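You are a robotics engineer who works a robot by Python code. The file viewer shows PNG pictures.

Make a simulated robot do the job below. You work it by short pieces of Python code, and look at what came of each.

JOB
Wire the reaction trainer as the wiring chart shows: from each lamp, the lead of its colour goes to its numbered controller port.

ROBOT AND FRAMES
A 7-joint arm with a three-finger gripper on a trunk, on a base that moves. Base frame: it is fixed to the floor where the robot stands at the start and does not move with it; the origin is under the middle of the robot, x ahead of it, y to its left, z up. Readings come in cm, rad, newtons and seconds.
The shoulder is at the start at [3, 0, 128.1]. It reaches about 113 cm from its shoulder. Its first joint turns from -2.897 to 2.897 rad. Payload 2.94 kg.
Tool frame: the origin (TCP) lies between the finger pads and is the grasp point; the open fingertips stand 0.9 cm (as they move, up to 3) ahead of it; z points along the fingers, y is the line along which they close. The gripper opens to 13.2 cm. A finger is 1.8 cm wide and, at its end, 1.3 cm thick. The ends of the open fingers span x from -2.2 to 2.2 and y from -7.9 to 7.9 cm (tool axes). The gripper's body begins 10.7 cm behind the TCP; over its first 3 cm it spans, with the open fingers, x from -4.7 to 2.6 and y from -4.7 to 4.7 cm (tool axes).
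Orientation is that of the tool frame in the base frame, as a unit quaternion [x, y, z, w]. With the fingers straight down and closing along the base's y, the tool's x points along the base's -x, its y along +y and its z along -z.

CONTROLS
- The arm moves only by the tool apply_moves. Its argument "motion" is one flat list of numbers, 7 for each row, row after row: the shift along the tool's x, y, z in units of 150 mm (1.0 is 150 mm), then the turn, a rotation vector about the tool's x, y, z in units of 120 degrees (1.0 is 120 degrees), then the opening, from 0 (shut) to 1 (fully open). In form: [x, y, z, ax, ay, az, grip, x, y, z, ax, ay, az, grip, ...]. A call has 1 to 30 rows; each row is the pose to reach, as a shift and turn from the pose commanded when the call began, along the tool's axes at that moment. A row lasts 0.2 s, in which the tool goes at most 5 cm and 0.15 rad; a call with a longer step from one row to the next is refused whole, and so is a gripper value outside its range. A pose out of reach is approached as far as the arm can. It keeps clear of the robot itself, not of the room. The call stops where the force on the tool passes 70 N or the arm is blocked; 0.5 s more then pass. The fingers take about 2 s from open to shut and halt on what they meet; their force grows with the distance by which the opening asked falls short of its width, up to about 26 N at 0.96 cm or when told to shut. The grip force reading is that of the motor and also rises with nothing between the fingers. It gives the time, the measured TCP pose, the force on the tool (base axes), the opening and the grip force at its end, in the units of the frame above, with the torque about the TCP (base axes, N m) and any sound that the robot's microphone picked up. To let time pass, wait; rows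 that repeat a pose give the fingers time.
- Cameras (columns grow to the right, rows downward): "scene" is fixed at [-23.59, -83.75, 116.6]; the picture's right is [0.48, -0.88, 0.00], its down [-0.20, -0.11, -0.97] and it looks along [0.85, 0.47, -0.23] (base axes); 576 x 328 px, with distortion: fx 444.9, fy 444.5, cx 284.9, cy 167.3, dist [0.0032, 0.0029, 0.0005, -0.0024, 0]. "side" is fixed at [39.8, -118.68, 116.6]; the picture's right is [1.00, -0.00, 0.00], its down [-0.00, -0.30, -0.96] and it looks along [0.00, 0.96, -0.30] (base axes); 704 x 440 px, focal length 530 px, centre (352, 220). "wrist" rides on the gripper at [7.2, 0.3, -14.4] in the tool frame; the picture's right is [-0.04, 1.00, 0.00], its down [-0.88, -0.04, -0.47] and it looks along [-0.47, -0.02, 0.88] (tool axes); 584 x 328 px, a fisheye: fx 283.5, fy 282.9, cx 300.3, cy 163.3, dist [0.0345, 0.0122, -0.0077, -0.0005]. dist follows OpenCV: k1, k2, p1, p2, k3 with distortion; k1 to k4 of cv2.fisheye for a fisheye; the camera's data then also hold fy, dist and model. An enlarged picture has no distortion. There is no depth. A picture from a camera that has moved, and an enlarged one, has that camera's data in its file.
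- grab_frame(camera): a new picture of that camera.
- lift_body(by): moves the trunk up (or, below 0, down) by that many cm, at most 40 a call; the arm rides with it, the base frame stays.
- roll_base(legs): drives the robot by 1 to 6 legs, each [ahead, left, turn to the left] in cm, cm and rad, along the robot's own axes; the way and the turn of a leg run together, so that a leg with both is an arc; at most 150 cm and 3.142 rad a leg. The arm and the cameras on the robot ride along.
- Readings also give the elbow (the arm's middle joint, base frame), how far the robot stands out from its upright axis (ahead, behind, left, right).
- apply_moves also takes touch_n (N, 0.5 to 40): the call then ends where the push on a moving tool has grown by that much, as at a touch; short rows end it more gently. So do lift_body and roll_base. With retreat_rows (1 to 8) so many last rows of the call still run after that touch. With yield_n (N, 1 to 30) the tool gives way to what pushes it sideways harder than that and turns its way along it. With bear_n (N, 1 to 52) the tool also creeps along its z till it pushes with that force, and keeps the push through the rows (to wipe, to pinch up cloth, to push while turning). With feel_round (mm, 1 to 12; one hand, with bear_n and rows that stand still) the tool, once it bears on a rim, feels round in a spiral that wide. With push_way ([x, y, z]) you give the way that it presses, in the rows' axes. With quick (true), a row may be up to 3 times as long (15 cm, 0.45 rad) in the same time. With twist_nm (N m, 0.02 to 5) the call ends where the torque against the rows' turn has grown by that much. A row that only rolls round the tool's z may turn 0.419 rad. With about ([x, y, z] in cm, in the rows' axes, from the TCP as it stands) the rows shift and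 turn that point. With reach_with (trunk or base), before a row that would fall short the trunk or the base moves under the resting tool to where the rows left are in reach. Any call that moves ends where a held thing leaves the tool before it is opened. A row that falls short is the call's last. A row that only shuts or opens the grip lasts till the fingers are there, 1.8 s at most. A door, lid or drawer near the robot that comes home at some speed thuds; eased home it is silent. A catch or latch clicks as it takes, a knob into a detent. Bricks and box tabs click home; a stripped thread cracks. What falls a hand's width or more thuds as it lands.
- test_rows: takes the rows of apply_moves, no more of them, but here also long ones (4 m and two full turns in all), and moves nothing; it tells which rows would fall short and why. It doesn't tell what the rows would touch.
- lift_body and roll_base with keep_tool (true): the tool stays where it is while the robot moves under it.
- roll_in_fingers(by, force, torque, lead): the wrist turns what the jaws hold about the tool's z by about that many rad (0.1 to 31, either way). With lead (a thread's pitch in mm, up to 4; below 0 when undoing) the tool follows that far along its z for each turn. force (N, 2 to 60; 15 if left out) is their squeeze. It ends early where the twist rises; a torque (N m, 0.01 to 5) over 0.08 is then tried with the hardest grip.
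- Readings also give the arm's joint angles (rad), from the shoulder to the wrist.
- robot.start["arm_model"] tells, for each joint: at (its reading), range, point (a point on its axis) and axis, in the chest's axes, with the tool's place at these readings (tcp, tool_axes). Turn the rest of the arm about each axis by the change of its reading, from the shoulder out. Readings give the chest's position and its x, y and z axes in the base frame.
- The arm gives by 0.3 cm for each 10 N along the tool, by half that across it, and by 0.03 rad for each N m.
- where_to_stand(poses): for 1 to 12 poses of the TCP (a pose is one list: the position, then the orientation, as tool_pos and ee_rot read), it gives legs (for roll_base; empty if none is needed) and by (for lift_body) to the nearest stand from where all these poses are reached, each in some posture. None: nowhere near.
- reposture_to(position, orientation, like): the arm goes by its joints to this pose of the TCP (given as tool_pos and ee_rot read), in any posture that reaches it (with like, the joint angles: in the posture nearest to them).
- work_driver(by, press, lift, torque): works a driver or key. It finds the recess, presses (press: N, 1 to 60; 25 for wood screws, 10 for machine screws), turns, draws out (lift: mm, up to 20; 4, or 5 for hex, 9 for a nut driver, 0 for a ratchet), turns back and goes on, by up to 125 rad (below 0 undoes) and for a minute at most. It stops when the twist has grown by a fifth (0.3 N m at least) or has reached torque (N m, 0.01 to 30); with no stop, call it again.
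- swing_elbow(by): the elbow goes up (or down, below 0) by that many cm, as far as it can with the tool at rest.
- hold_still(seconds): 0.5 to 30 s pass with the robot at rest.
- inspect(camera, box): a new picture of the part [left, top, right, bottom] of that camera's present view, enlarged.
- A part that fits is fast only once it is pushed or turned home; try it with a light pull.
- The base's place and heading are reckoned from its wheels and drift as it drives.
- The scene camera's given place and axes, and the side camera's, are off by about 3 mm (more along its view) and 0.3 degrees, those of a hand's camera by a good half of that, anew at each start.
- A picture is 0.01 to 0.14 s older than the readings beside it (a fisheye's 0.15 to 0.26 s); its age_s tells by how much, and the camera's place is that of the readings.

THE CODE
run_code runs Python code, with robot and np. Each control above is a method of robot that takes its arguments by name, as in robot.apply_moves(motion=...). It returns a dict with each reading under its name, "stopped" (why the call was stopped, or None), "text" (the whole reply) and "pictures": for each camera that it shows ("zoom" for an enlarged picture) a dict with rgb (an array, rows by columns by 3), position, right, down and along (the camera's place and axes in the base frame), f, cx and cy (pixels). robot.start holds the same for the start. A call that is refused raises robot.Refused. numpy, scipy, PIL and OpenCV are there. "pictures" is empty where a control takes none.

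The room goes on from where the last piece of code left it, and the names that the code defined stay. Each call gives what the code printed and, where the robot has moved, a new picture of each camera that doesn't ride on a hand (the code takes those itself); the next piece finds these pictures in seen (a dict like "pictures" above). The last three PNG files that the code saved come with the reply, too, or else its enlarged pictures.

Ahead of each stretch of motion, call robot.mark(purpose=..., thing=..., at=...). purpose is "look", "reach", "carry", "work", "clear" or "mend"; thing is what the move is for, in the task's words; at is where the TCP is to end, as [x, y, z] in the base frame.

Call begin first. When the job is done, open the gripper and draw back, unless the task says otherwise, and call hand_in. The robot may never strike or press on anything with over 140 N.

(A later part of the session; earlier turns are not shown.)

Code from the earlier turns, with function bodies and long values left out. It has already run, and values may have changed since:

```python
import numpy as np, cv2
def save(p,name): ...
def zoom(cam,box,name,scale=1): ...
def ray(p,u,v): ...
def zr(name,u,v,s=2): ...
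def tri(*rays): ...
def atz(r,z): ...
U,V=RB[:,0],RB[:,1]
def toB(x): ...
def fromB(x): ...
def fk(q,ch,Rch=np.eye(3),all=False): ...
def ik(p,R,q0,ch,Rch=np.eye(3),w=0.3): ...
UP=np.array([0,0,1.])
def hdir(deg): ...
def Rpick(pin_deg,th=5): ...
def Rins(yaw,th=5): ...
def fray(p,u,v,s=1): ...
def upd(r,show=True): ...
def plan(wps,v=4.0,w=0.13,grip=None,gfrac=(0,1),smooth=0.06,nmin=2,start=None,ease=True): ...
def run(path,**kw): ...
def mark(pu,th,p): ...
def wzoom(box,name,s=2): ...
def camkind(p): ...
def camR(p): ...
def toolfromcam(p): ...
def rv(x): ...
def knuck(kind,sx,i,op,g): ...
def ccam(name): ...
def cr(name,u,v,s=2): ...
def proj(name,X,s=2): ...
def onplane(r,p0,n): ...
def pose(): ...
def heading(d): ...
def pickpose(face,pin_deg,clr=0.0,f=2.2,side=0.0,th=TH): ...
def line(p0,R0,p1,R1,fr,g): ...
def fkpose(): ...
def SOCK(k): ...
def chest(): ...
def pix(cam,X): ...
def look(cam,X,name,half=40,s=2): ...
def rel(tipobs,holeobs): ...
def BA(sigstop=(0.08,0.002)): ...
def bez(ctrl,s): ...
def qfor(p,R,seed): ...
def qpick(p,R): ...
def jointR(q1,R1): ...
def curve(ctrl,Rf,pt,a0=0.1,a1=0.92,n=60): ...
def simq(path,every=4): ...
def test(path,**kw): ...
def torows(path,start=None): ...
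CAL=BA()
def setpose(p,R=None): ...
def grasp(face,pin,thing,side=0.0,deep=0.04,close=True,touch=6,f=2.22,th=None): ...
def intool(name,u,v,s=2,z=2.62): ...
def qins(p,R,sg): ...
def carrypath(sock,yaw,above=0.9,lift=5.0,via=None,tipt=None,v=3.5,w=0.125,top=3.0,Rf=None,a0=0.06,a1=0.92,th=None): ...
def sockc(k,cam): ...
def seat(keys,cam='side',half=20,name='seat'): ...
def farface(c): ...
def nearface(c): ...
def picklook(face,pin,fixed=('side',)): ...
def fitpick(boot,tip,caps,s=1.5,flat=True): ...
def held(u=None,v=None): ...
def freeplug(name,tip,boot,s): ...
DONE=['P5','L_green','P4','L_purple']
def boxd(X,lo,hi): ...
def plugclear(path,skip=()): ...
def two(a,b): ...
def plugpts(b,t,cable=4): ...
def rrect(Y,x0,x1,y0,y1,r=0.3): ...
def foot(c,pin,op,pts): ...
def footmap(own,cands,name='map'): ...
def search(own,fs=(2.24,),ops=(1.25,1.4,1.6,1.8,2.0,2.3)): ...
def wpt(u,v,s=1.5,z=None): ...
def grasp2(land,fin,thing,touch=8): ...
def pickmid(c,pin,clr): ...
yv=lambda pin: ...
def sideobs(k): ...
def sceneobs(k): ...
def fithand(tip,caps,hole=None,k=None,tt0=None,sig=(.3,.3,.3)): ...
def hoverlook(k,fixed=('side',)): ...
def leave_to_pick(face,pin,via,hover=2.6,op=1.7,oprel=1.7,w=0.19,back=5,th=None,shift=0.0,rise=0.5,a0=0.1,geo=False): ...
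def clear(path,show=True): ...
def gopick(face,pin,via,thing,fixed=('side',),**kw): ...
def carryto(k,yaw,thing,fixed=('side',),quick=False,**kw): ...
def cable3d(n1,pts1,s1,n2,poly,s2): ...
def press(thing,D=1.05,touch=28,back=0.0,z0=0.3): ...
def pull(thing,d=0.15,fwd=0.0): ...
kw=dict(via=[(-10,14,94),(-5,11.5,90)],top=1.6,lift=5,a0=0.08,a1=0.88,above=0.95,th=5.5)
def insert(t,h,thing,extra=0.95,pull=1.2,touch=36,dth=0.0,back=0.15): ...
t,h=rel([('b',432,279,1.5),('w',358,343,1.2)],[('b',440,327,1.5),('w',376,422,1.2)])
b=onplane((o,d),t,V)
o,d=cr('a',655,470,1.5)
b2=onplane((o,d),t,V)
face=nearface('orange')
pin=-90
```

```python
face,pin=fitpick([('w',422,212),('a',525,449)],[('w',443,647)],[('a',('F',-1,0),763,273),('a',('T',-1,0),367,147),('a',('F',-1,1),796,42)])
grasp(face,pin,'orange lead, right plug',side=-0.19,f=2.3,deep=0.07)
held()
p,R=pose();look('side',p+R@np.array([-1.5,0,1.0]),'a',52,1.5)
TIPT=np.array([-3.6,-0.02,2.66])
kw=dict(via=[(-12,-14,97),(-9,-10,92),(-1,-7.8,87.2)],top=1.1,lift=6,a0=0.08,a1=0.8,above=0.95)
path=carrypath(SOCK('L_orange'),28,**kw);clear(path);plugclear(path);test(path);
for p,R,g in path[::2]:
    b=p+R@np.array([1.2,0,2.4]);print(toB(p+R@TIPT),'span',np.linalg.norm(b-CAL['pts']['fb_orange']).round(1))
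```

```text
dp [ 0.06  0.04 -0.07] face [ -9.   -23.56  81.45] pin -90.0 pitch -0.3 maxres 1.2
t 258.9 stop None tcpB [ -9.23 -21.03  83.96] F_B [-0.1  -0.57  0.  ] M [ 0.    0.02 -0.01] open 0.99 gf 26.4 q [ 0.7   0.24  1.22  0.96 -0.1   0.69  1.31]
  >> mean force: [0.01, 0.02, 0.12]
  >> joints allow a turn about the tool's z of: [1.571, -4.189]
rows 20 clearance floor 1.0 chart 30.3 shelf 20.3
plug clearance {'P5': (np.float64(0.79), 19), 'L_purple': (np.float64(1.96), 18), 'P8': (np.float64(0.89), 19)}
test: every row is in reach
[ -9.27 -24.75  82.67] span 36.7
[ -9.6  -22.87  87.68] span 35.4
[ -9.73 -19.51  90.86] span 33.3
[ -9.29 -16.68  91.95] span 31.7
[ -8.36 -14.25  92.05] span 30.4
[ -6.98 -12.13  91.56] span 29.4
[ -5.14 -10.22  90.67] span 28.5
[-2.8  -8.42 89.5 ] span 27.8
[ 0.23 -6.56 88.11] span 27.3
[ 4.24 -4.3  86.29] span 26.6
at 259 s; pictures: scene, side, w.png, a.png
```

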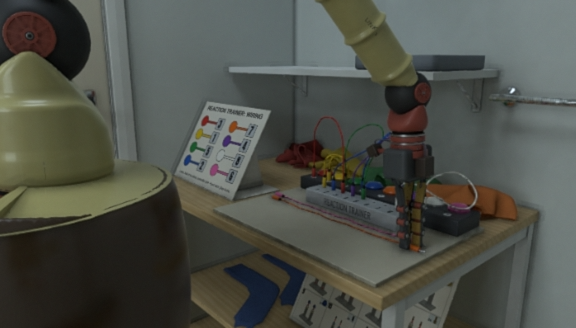

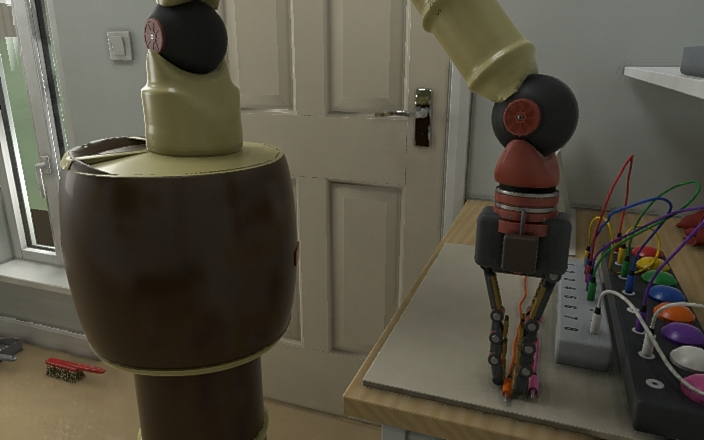

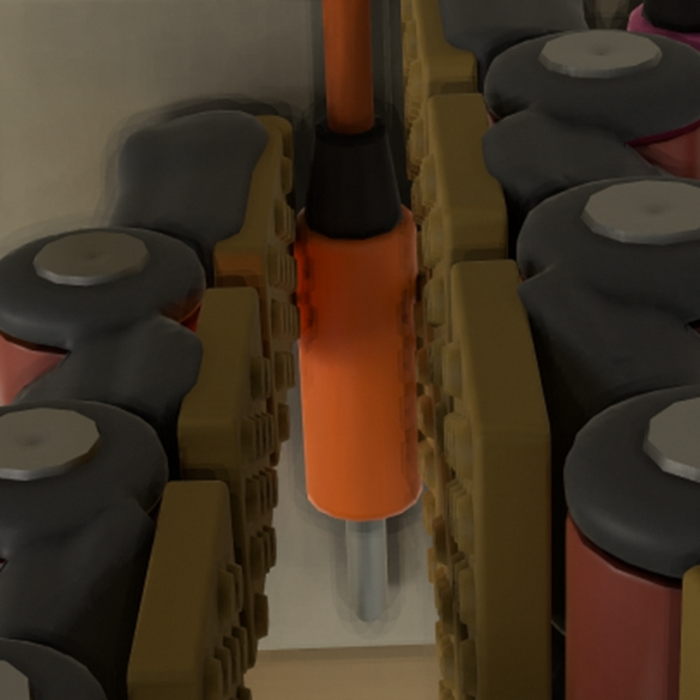

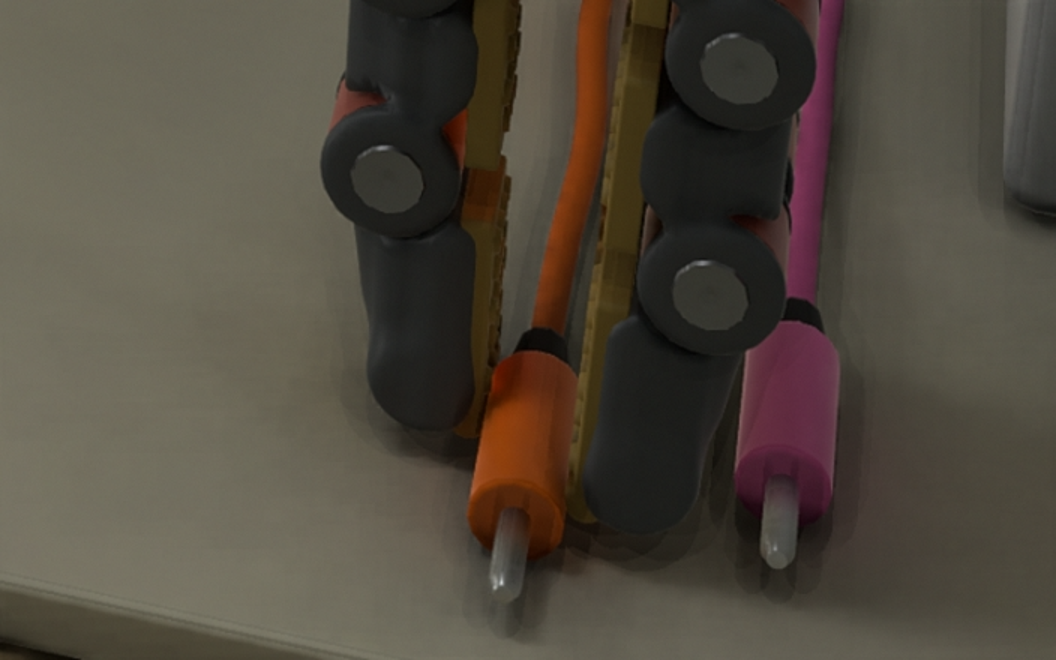

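```python
TIPT,_,_=fithand([('a',506,587,1.5),('w',368,607,1.2)],[('a',('F',-1,0),710,295,1.5),('a',('T',-1,0),387,179,1.5),('a',('F',-1,1),739,68,1.5)])
kw=dict(via=[(-12,-16,104),(-11,-11,94),(-2,-8,86.5)],top=1.1,lift=8,a0=0.08,a1=0.8,above=0.95)
carryto('L_orange',28,'orange lead to orange lamp',**kw)
```

```text
dp [-0.01 -0.05 -0.02] tip in tool [-3.75 -0.01  2.75] maxres 1.5
rows 20 clearance floor 1.0 chart 30.6 shelf 20.2
plug clearance {'P5': (np.float64(0.78), 19), 'L_purple': (np.float64(1.98), 19), 'P8': (np.float64(0.95), 19)}
test: every row is in reach
t 263.3 stop None tcpB [ 2.89 -4.97 89.42] F_B [-0.73 -0.06 -1.7 ] M [ 0.03  0.02 -0.04] open 0.99 gf 25.8 q [0.74 0.35 1.63 0.73 2.2  1.23 0.34]
  >> joints allow a turn about the tool's z of: [2.793, -3.316]
at 264 s; pictures: scene, side, a.png, w.png
```

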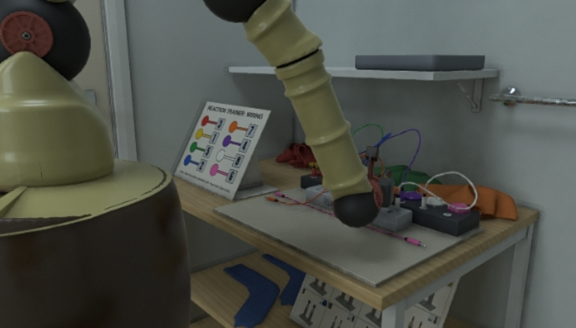

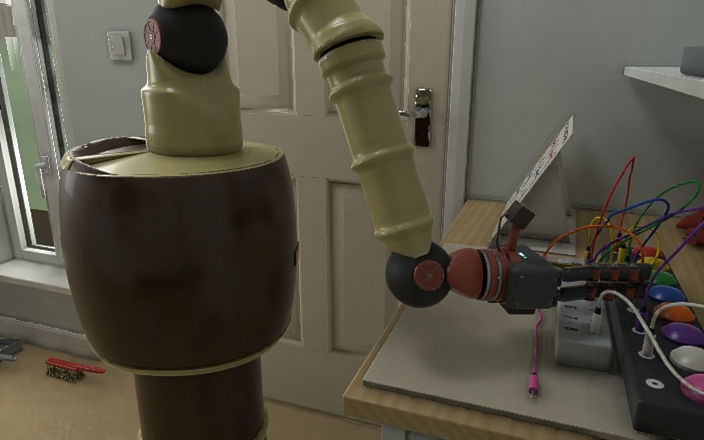

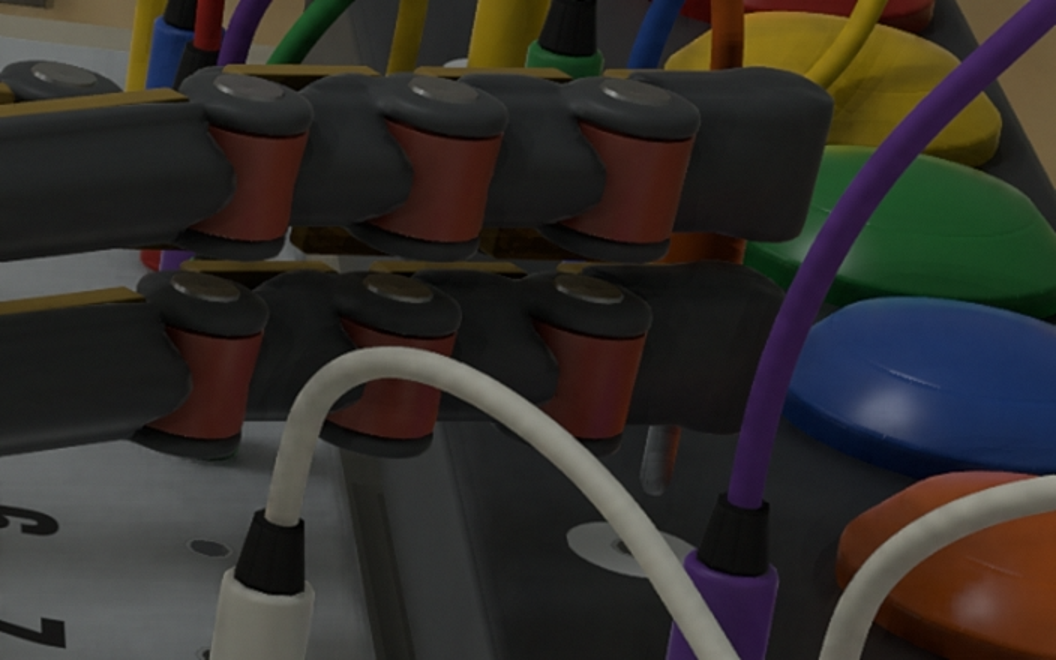

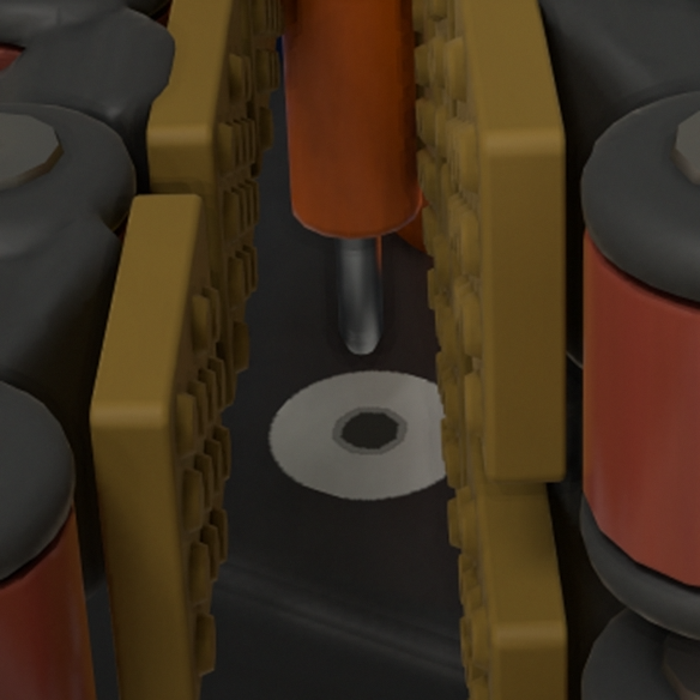

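```python
t,h=rel([('a',655,479,1.5),('w',362,335,1.2)],[sideobs('L_orange'),('w',369,430,1.2)])
if np.linalg.norm((h-t)[:2])<0.45:
    insert(t,h,'orange plug into orange lamp socket',extra=0.95,pull=1.15)
    look('wrist',SOCK('L_orange')+UP*1.2,'w',36,1.0);look('scene',fromB([-8,17,81.5]),'b',30,1.5)
```

```text
tip [ 4.97 -3.91 85.52] [0.07 0.07] hole [ 4.89 -3.98 84.59] [0.03 0.03] hole-tip [-0.08 -0.07 -0.92]
tip in tool [-3.7   0.01  2.76] D 3.17
t 268.7 stop None tcpB [ 2.7  -5.11 87.11] F_B [ 0.38  1.53 -7.3 ] M [-0.05  0.11  0.04] open 0.99 gf 26.0 q [0.75 0.44 1.6  0.71 2.21 1.25 0.32]
  >> mean force: [1.28, 1.49, -5.41]
  >> joints allow a turn about the tool's z of: [2.793, -3.316]
  >> heard: snap
at 269 s; pictures: scene, side, w.png, b.png
```

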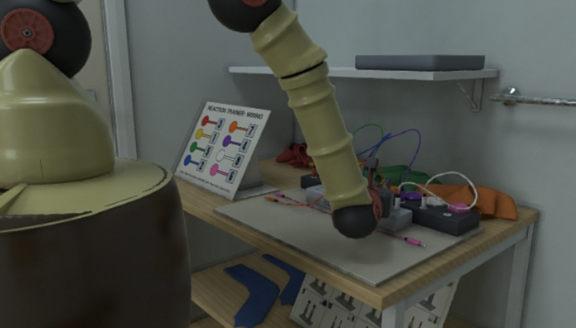

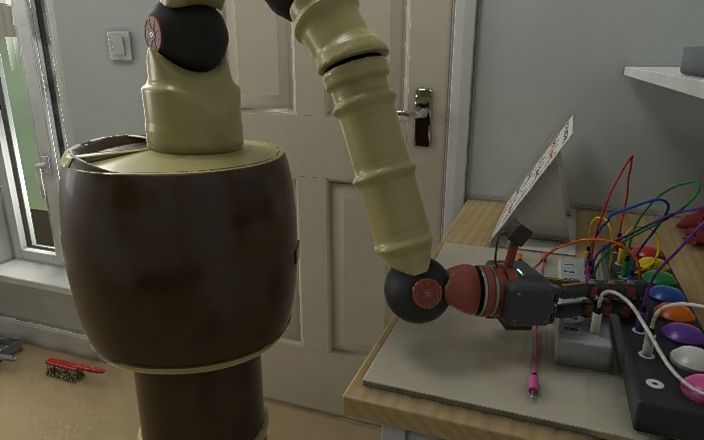

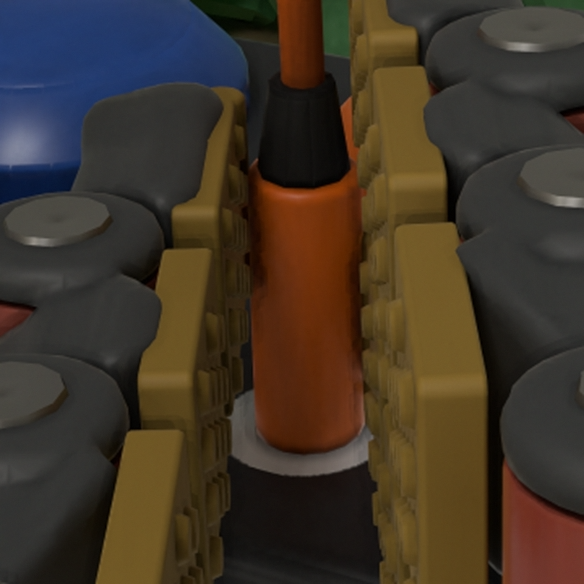

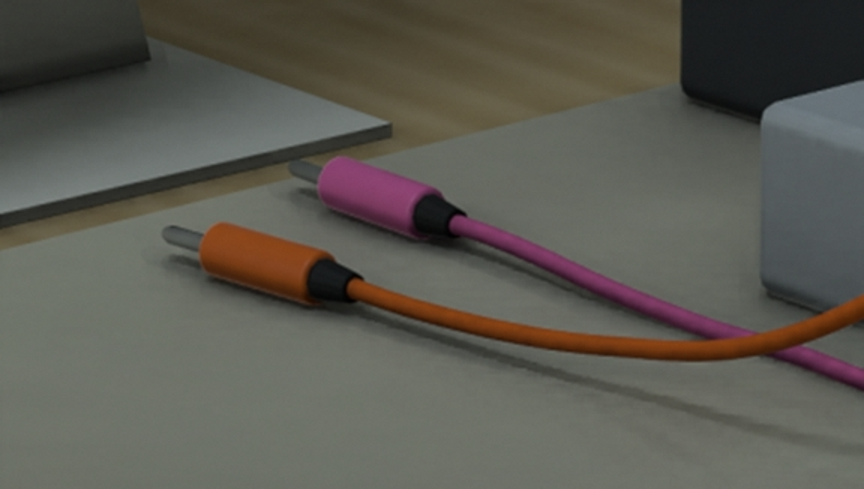

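```python
DONE.append('L_orange')
face,pin=freeplug('b',(172,236),(354,288),1.5)
gopick(face,pin,[(-19,-15,102),(-22,10,101)],'orange lead, left plug',w=0.205,op=1.6,oprel=1.55,hover=2.4,back=9,rise=0.3,a0=0.14,shift=0.3,fixed=('side',))
```

```text
tip [-10.84  21.14  81.44] boot [-10.3   16.66  81.44] len 4.52 pin 96.9
rows 28 clearance floor -0.0 chart 4.7 shelf 22.8
plug clearance {'P5': (np.float64(0.23), 1), 'L_purple': (np.float64(1.64), 0), 'P8': (np.float64(0.85), 0)}
test: every row is in reach
t 276.9 stop None tcpB [-10.46  17.6   86.44] F_B [-0.64 -0.56  0.3 ] M [-0.    0.01  0.01] open 1.62 gf 0.0 q [ 0.09  0.02  1.55  0.72  0.09  0.83 -1.49]
  >> joints allow a turn about the tool's z of: [4.363, -1.396]
at 277 s; pictures: scene, side, a.png, w.png
```

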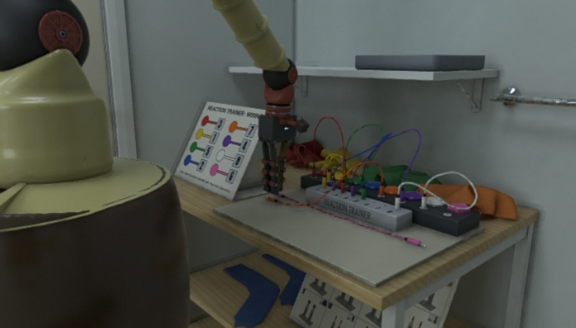

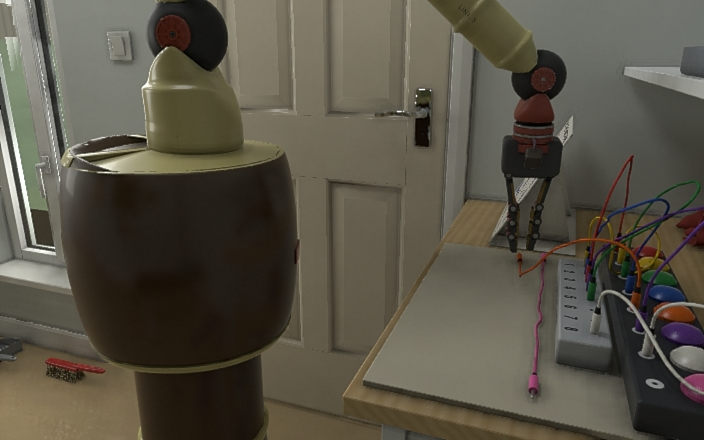

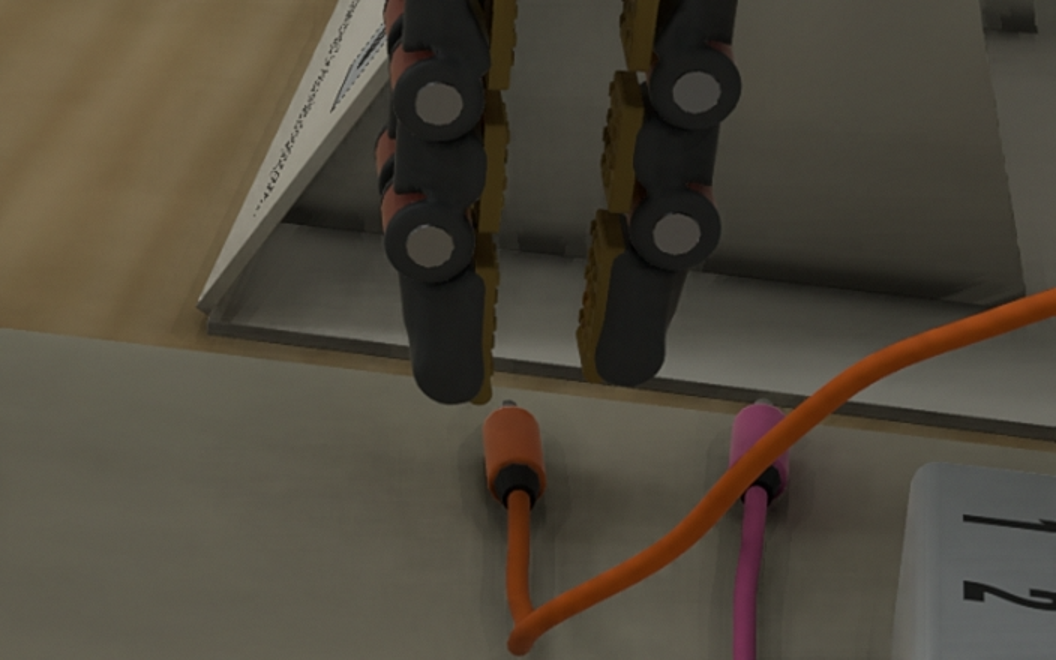

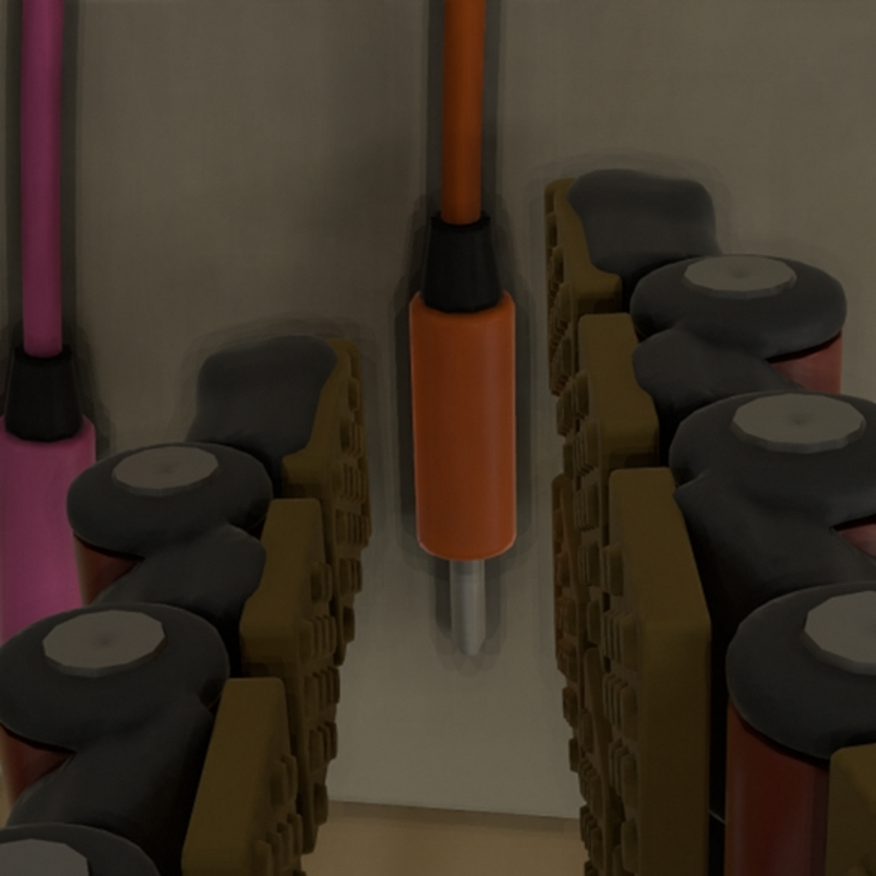

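```python
face,pin=fitpick([('w',461,219),('a',518,497)],[('w',469,641)],[('a',('F',1,0),429,246),('a',('F',1,1),439,103),('a',('T',1,0),677,233),('a',('T',1,1),696,93)])
grasp(face,pin,'orange lead, left plug',f=2.3,deep=0.07)
held()
TIPT=np.array([-3.6,-0.02,2.68])
kw=dict(via=[(-19,4,97),(-14,-7,95),(-5,-8,89)],top=1.4,lift=5,a0=0.06,a1=0.78,above=0.95)
path=carrypath(SOCK('P7'),-20,**kw);clear(path);plugclear(path);test(path);
for p,R,g in path[::2]:
    b=p+R@np.array([1.2,0,2.4]);print(toB(p+R@TIPT),'span',np.linalg.norm(b-SOCK('L_orange')-UP*3.4).round(1))
```

```text
dp [0.12 0.01 0.02] face [-10.74  20.04  81.41] pin 96.1 pitch -0.4 maxres 1.7
t 279.9 stop None tcpB [-10.43  17.75  83.79] F_B [0.61 0.66 2.5 ] M [ 0.03 -0.01 -0.01] open 0.99 gf 25.9 q [ 0.09  0.07  1.55  0.71  0.1   0.79 -1.47]
  >> mean force: [-0.86, 0.78, 2.26]
  >> joints allow a turn about the tool's z of: [4.363, -1.571]
rows 20 clearance floor 0.8 chart 5.0 shelf 99.0
plug clearance {'P8': (np.float64(0.88), 19)}
test: every row is in reach
[-11.05  21.05  82.47] span 26.0
[-12.11  18.12  86.88] span 23.8
[-13.31  12.82  90.27] span 21.3
[-13.65   7.9   92.01] span 19.8
[-13.22   3.63  92.74] span 18.8
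[-12.1   -0.03  92.74] span 17.7
[-10.36  -3.09  92.16] span 16.4
[-7.98 -5.58 91.07] span 14.6
[-4.81 -7.56 89.39] span 12.0
[-0.7  -8.89 86.51] span 8.2
at 280 s; pictures: scene, side, w.png
```

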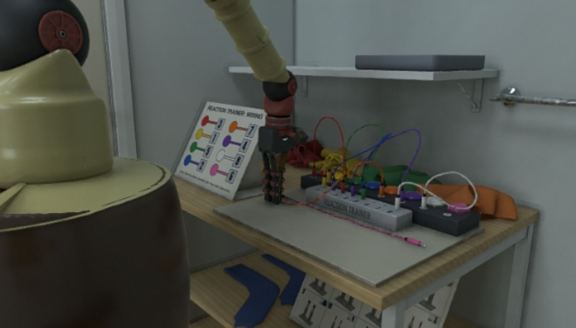

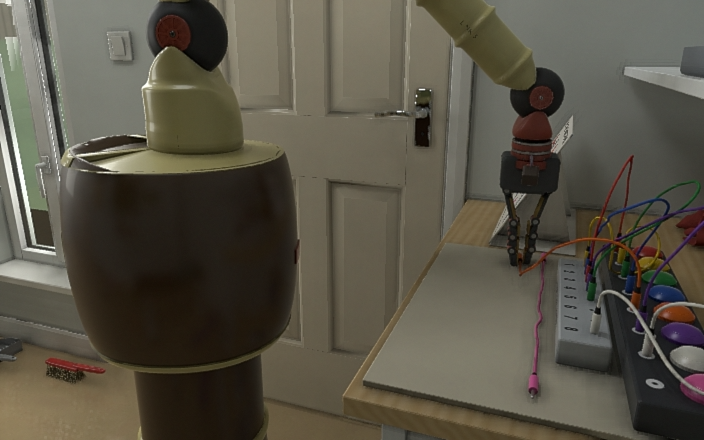

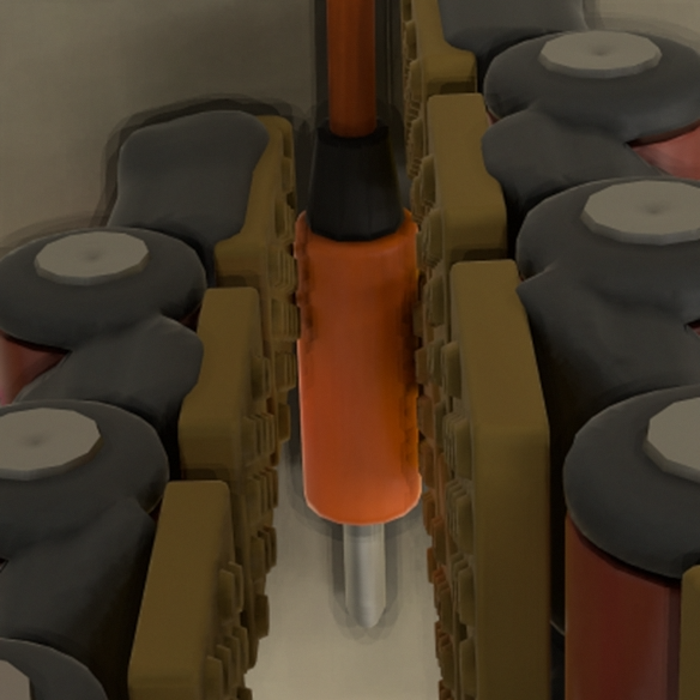

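```python
TIPT=np.array([-3.66,-0.02,2.66])
kw=dict(via=[(-27,6,102),(-22,-7,100),(-6,-8,91)],top=1.5,lift=6,a0=0.05,a1=0.7,above=0.95)
carryto('P7',-20,'orange lead to port 7',fixed=('side','scene'),**kw)
```

```text
rows 22 clearance floor 0.8 chart 5.0 shelf 99.0
plug clearance {'P8': (np.float64(0.87), 21)}
test: every row is in reach
t 285.5 stop None tcpB [-2.37 -7.85 89.34] F_B [-0.48  0.14 -1.2 ] M [-0.03 -0.02 -0.05] open 0.99 gf 26.1 q [ 0.34  0.33  1.45  1.24 -2.77  1.39 -0.04]
  >> joints allow a turn about the tool's z of: [2.967, -2.967]
at 285 s; pictures: scene, side, a.png, b.png, w.png
```

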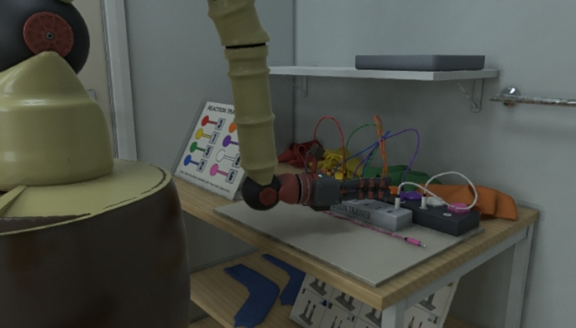

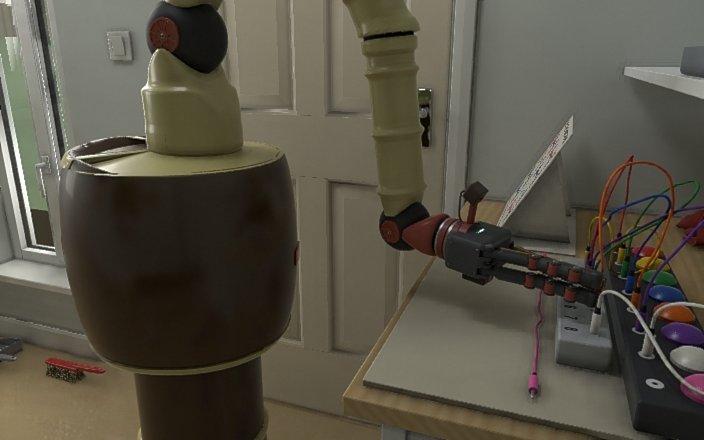

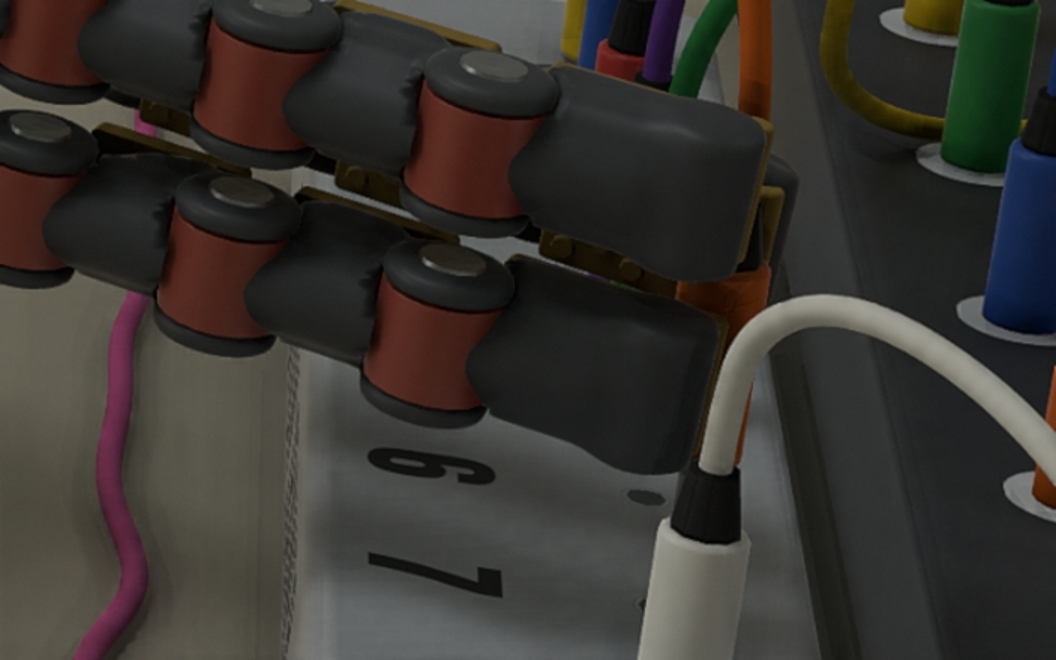

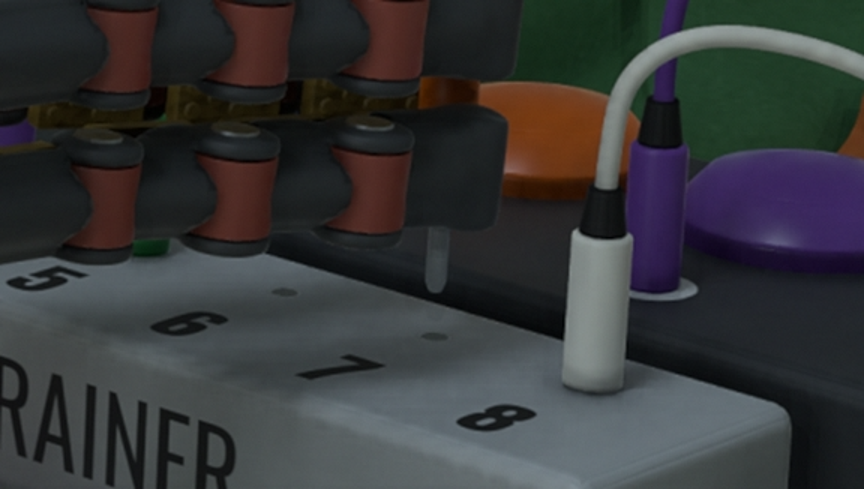

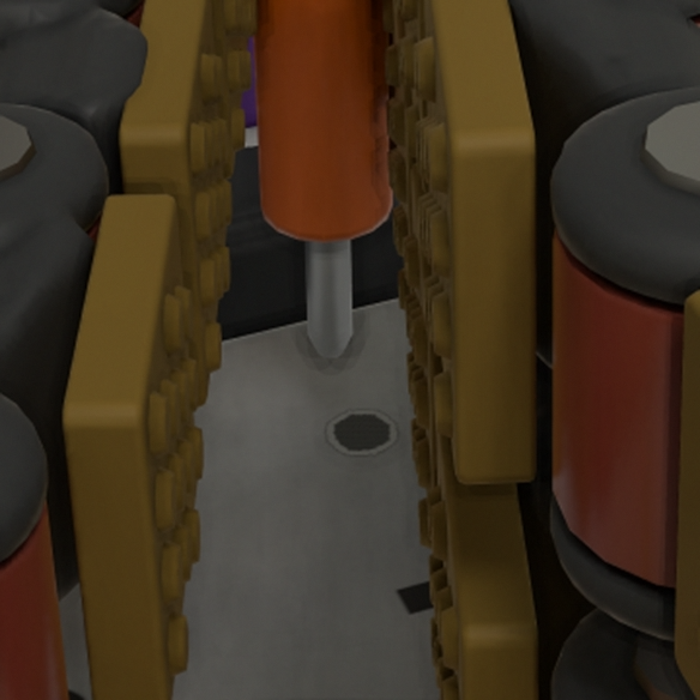

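```python
t,h=rel([('b',436,283,1.5),('w',331,340,1.2)],[('b',435,337,1.5),('w',362,432,1.2)])
if np.linalg.norm((h-t)[:2])<0.45:
    insert(t,h,'orange plug into port 7',extra=0.9,pull=1.1)
    look('wrist',SOCK('P7')+UP*1.2,'w',36,1.0)
```

```text
tip [-0.05 -8.82 85.44] [0.02 0.02] hole [-0.2  -8.99 84.57] [0.04 0.04] hole-tip [-0.16 -0.17 -0.87]
tip in tool [-3.75 -0.02  2.67] D 3.07
t 290.0 stop None tcpB [-2.53 -8.15 87.16] F_B [ 1.19  0.24 -5.2 ] M [0.02 0.06 0.02] open 0.99 gf 25.8 q [ 0.34  0.38  1.46  1.2  -2.77  1.41 -0.03]
  >> mean force: [0.75, -0.17, -4.53]
  >> joints allow a turn about the tool's z of: [2.967, -2.967]
  >> heard: snap
at 290 s; pictures: scene, side, w.png
```

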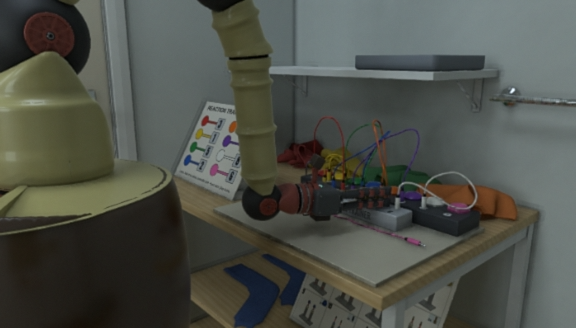

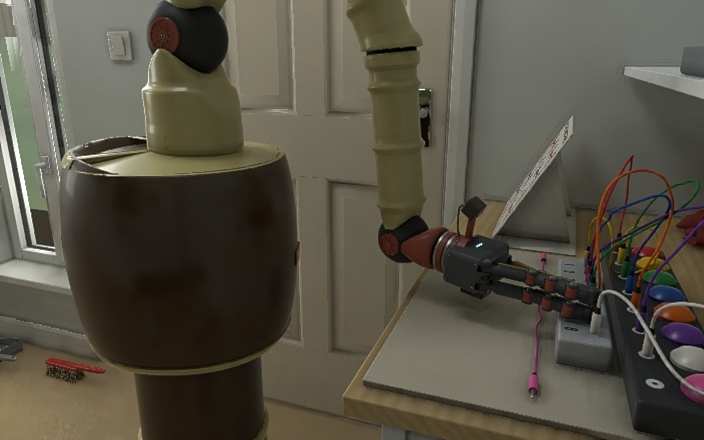

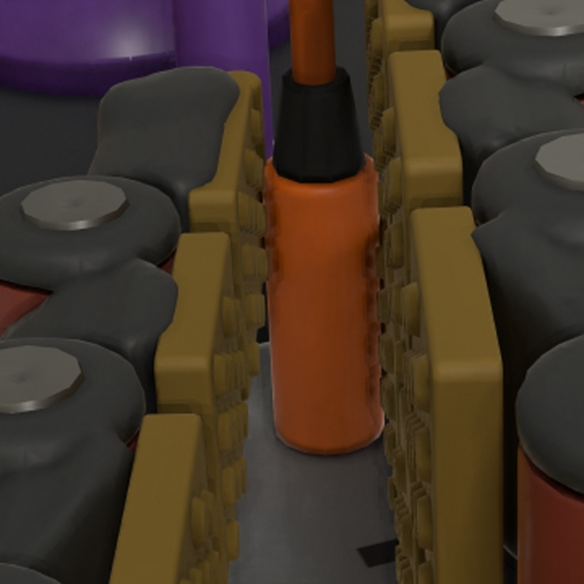

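```python
DONE.append('P7')
face=farface('pink');pin=90
gopick(face,pin,[(-16,2,94),(-9,14,93)],'pink lead, left plug',geo=True,w=0.135,op=1.7,oprel=1.6,hover=2.2,back=7,rise=0.3,a0=0.1,fixed=('side','scene'))
```

```text
rows 20 clearance floor 0.1 chart 3.2 shelf 99.0
plug clearance {'P8': (np.float64(0.48), 0)}
test: every row is in reach
t 296.5 stop None tcpB [-6.41 19.66 86.11] F_B [ 0.62  0.34 -0.7 ] M [ 0.02  0.01 -0.02] open 1.71 gf 0.1 q [ 0.07  0.58  0.48  1.48  0.11  0.57 -1.38]
  >> joints allow a turn about the tool's z of: [4.363, -1.571]
at 296 s; pictures: scene, side, a.png, b.png, w.png
```

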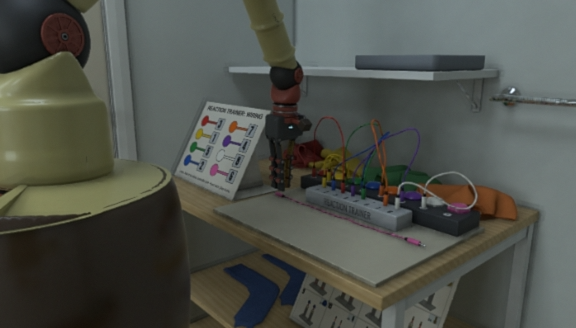

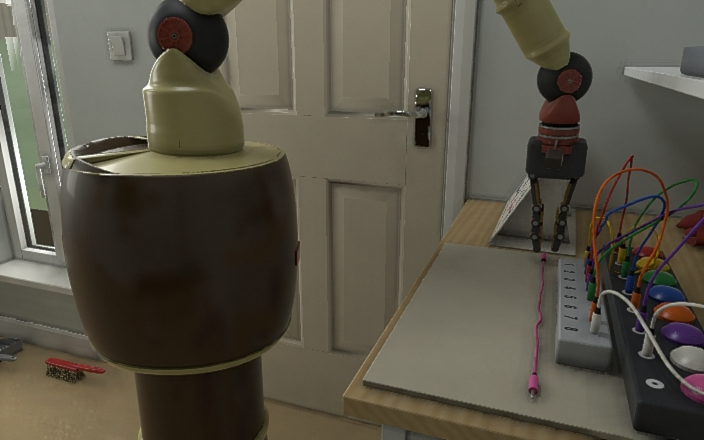

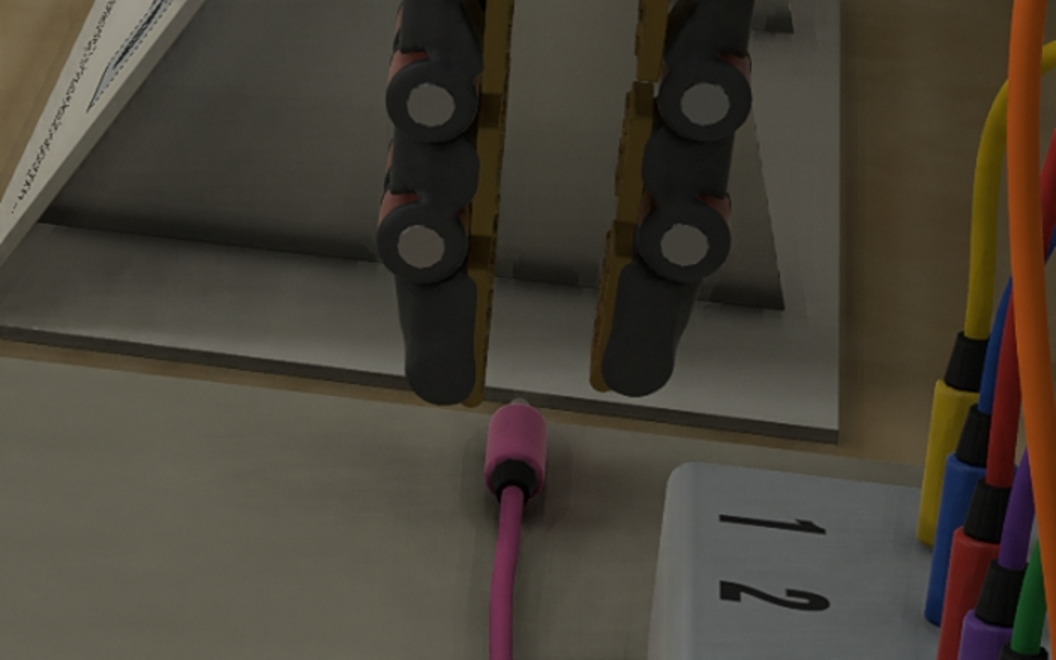

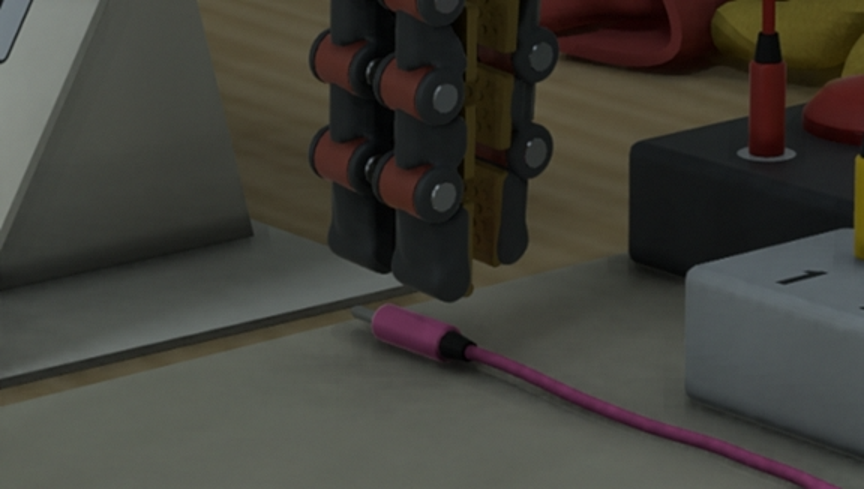

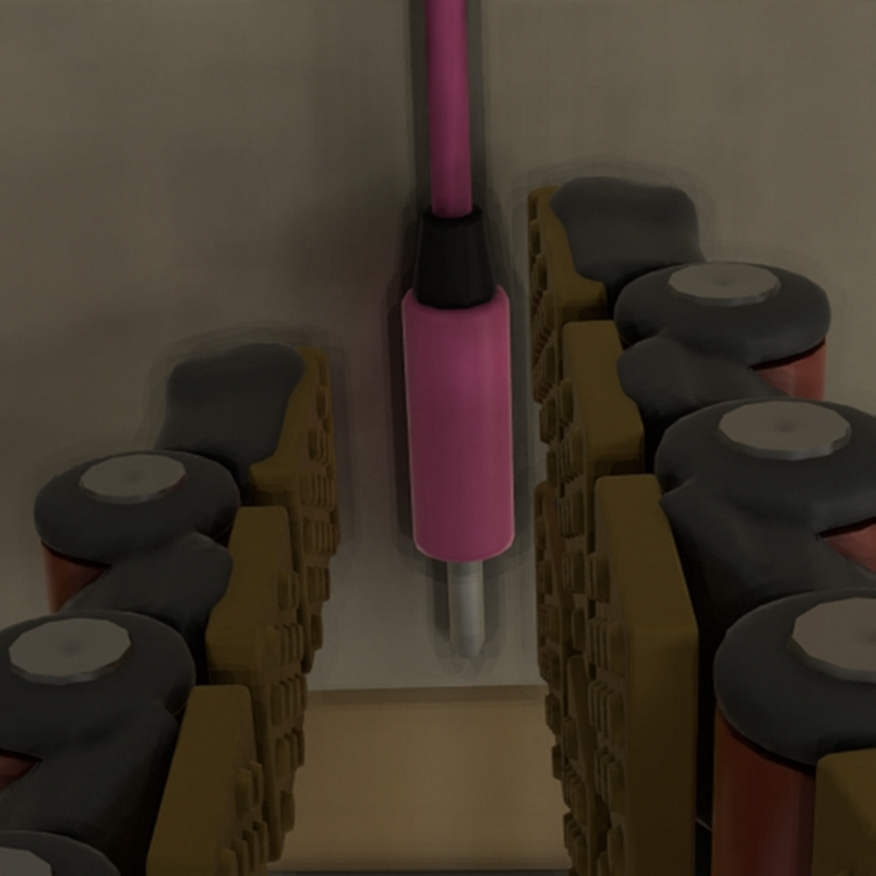

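```python
face,pin=fitpick([('w',451,212),('a',513,493),('b',471,353)],[('w',467,644)],[('a',('F',1,0),421,246),('a',('F',1,1),430,104),('a',('T',1,0),684,244),('a',('T',1,1),705,104),('b',('F',1,0),443,197),('b',('F',1,1),445,98)])
print(face,pin,toB(face))
```

```text
dp [ 0.12 -0.05  0.02] face [-6.48 21.74 81.42] pin 90.2 pitch -0.3 maxres 1.3
[ 75.3  -27.69  81.42] 90.2071448389384 [-6.48 21.74 81.42]
at 296 s; pictures: none, as the robot has not moved
```

```python
grasp(face,pin,'pink lead, left plug',f=2.3,deep=0.07); held()
```

```text
t 299.6 stop None tcpB [-6.57 19.39 83.72] F_B [-1.09  0.34  2.5 ] M [-0.01  0.09 -0.04] open 0.97 gf 25.9 q [ 0.08  0.62  0.49  1.46  0.13  0.55 -1.4 ]
  >> mean force: [-1.3, 0.75, 3.11]
  >> joints allow a turn about the tool's z of: [4.363, -1.571]
at 300 s; pictures: scene, side, w.png
```

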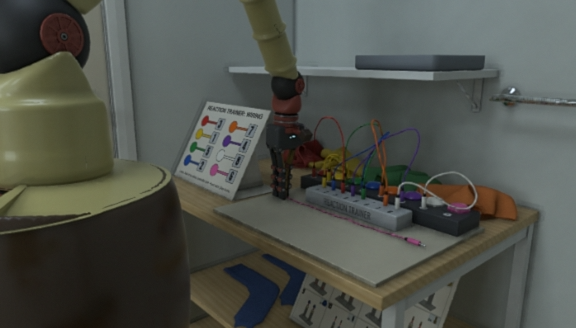

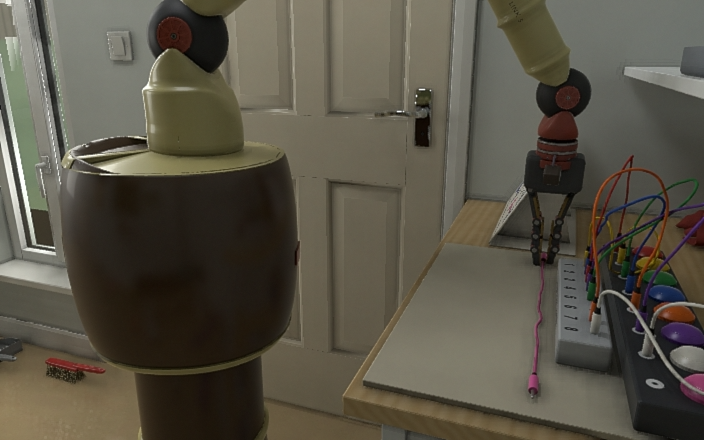

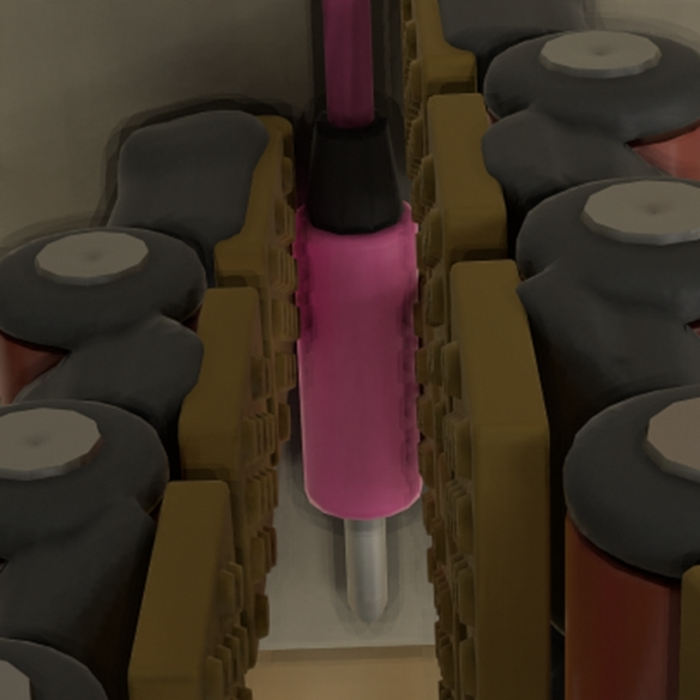

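```python
print(TIPT, SOCK('P6'), toB(SOCK('P6')))
path=carrypath(SOCK('P6'),-18,via=[(-9,10,111),(-14,-2,105),(-7,-4,89)],top=1.2,lift=8,a0=0.1,a1=0.8,above=0.95)
print(len(path)); clear(path); plugclear(path); r=test(path)
for p,R,g in path: print(np.round(toB(p+R@TIPT),1), np.round(toB(p),1))
```

```text
[-3.66 -0.02  2.66] [ 71.47 -55.68  84.57] [-0.2  -5.8  84.57]
22
rows 22 clearance floor 0.9 chart 3.4 shelf 99.0
plug clearance {'P5': (np.float64(0.64), 21), 'P7': (np.float64(0.84), 21)}
test: every row is in reach
[-6.7 22.9 82.5] [-6.7 19.1 84.9]
[-6.7 22.6 84.8] [-6.7 18.8 87.2]
[-6.9 21.7 88.1] [-6.9 17.9 90.6]
[-7.2 20.3 91.2] [-7.2 16.6 93.8]
[-7.6 18.6 94.1] [-7.5 15.  96.8]
[-8.  16.4 96.7] [-7.9 13.  99.7]
[-8.4 14.1 98.6] [ -8.3  11.  101.9]
[-8.8 11.9 99.9] [ -8.7   9.1 103.4]
[ -9.    9.9 100.6] [ -9.    7.4 104.3]
[ -9.2   8.  100.8] [ -9.2   5.9 104.8]
[ -9.2   6.2 100.7] [ -9.4   4.4 104.8]
[ -9.1   4.6 100.3] [ -9.5   3.1 104.5]
[-8.9  3.  99.5] [ -9.5   1.9 103.9]
[-8.6  1.6 98.6] [ -9.4   0.8 103. ]
[-8.2  0.3 97.4] [ -9.2  -0.2 101.8]
[-7.5 -1.  96. ] [ -8.8  -1.1 100.3]
[-6.7 -2.1 94.4] [-8.3 -2.  98.7]
[-5.7 -3.1 92.6] [-7.5 -2.8 96.8]
[-4.3 -4.1 90.6] [-6.4 -3.5 94.6]
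[-2.3 -5.1 88.2] [-4.6 -4.4 92. ]
[-0.8 -5.6 86.5] [-3.1 -4.9 90.3]
[-0.2 -5.8 85.5] [-2.5 -5.1 89.4]
at 300 s; pictures: scene, side
```

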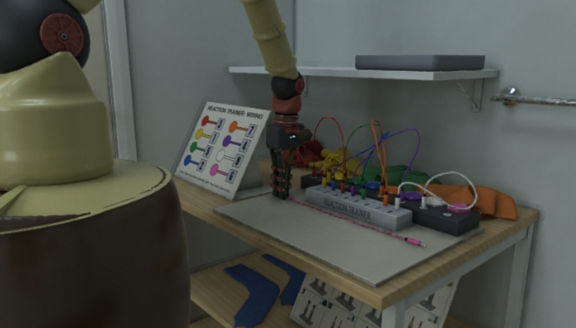

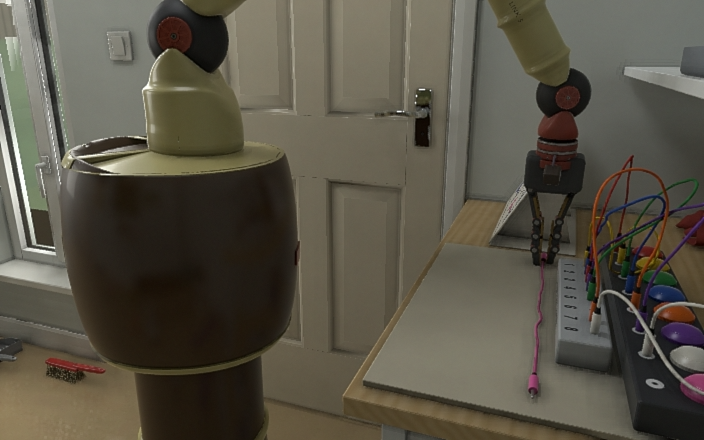

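```python
carryto('P6',-18,'pink lead to port 6',fixed=('side','scene'),via=[(-9,10,111),(-14,-2,105),(-7,-4,89)],top=1.2,lift=8,a0=0.1,a1=0.8,above=0.95)
```

```text
rows 22 clearance floor 0.9 chart 3.4 shelf 99.0
plug clearance {'P5': (np.float64(0.64), 21), 'P7': (np.float64(0.84), 21)}
test: every row is in reach
t 304.9 stop None tcpB [-2.42 -4.84 89.26] F_B [ 0.07 -0.19 -0.4 ] M [ 0.   -0.01 -0.03] open 0.97 gf 26.0 q [ 0.28  0.34  1.44  1.26 -2.74  1.41 -0.04]
  >> joints allow a turn about the tool's z of: [2.967, -2.967]
at 305 s; pictures: scene, side, a.png, b.png, w.png
```

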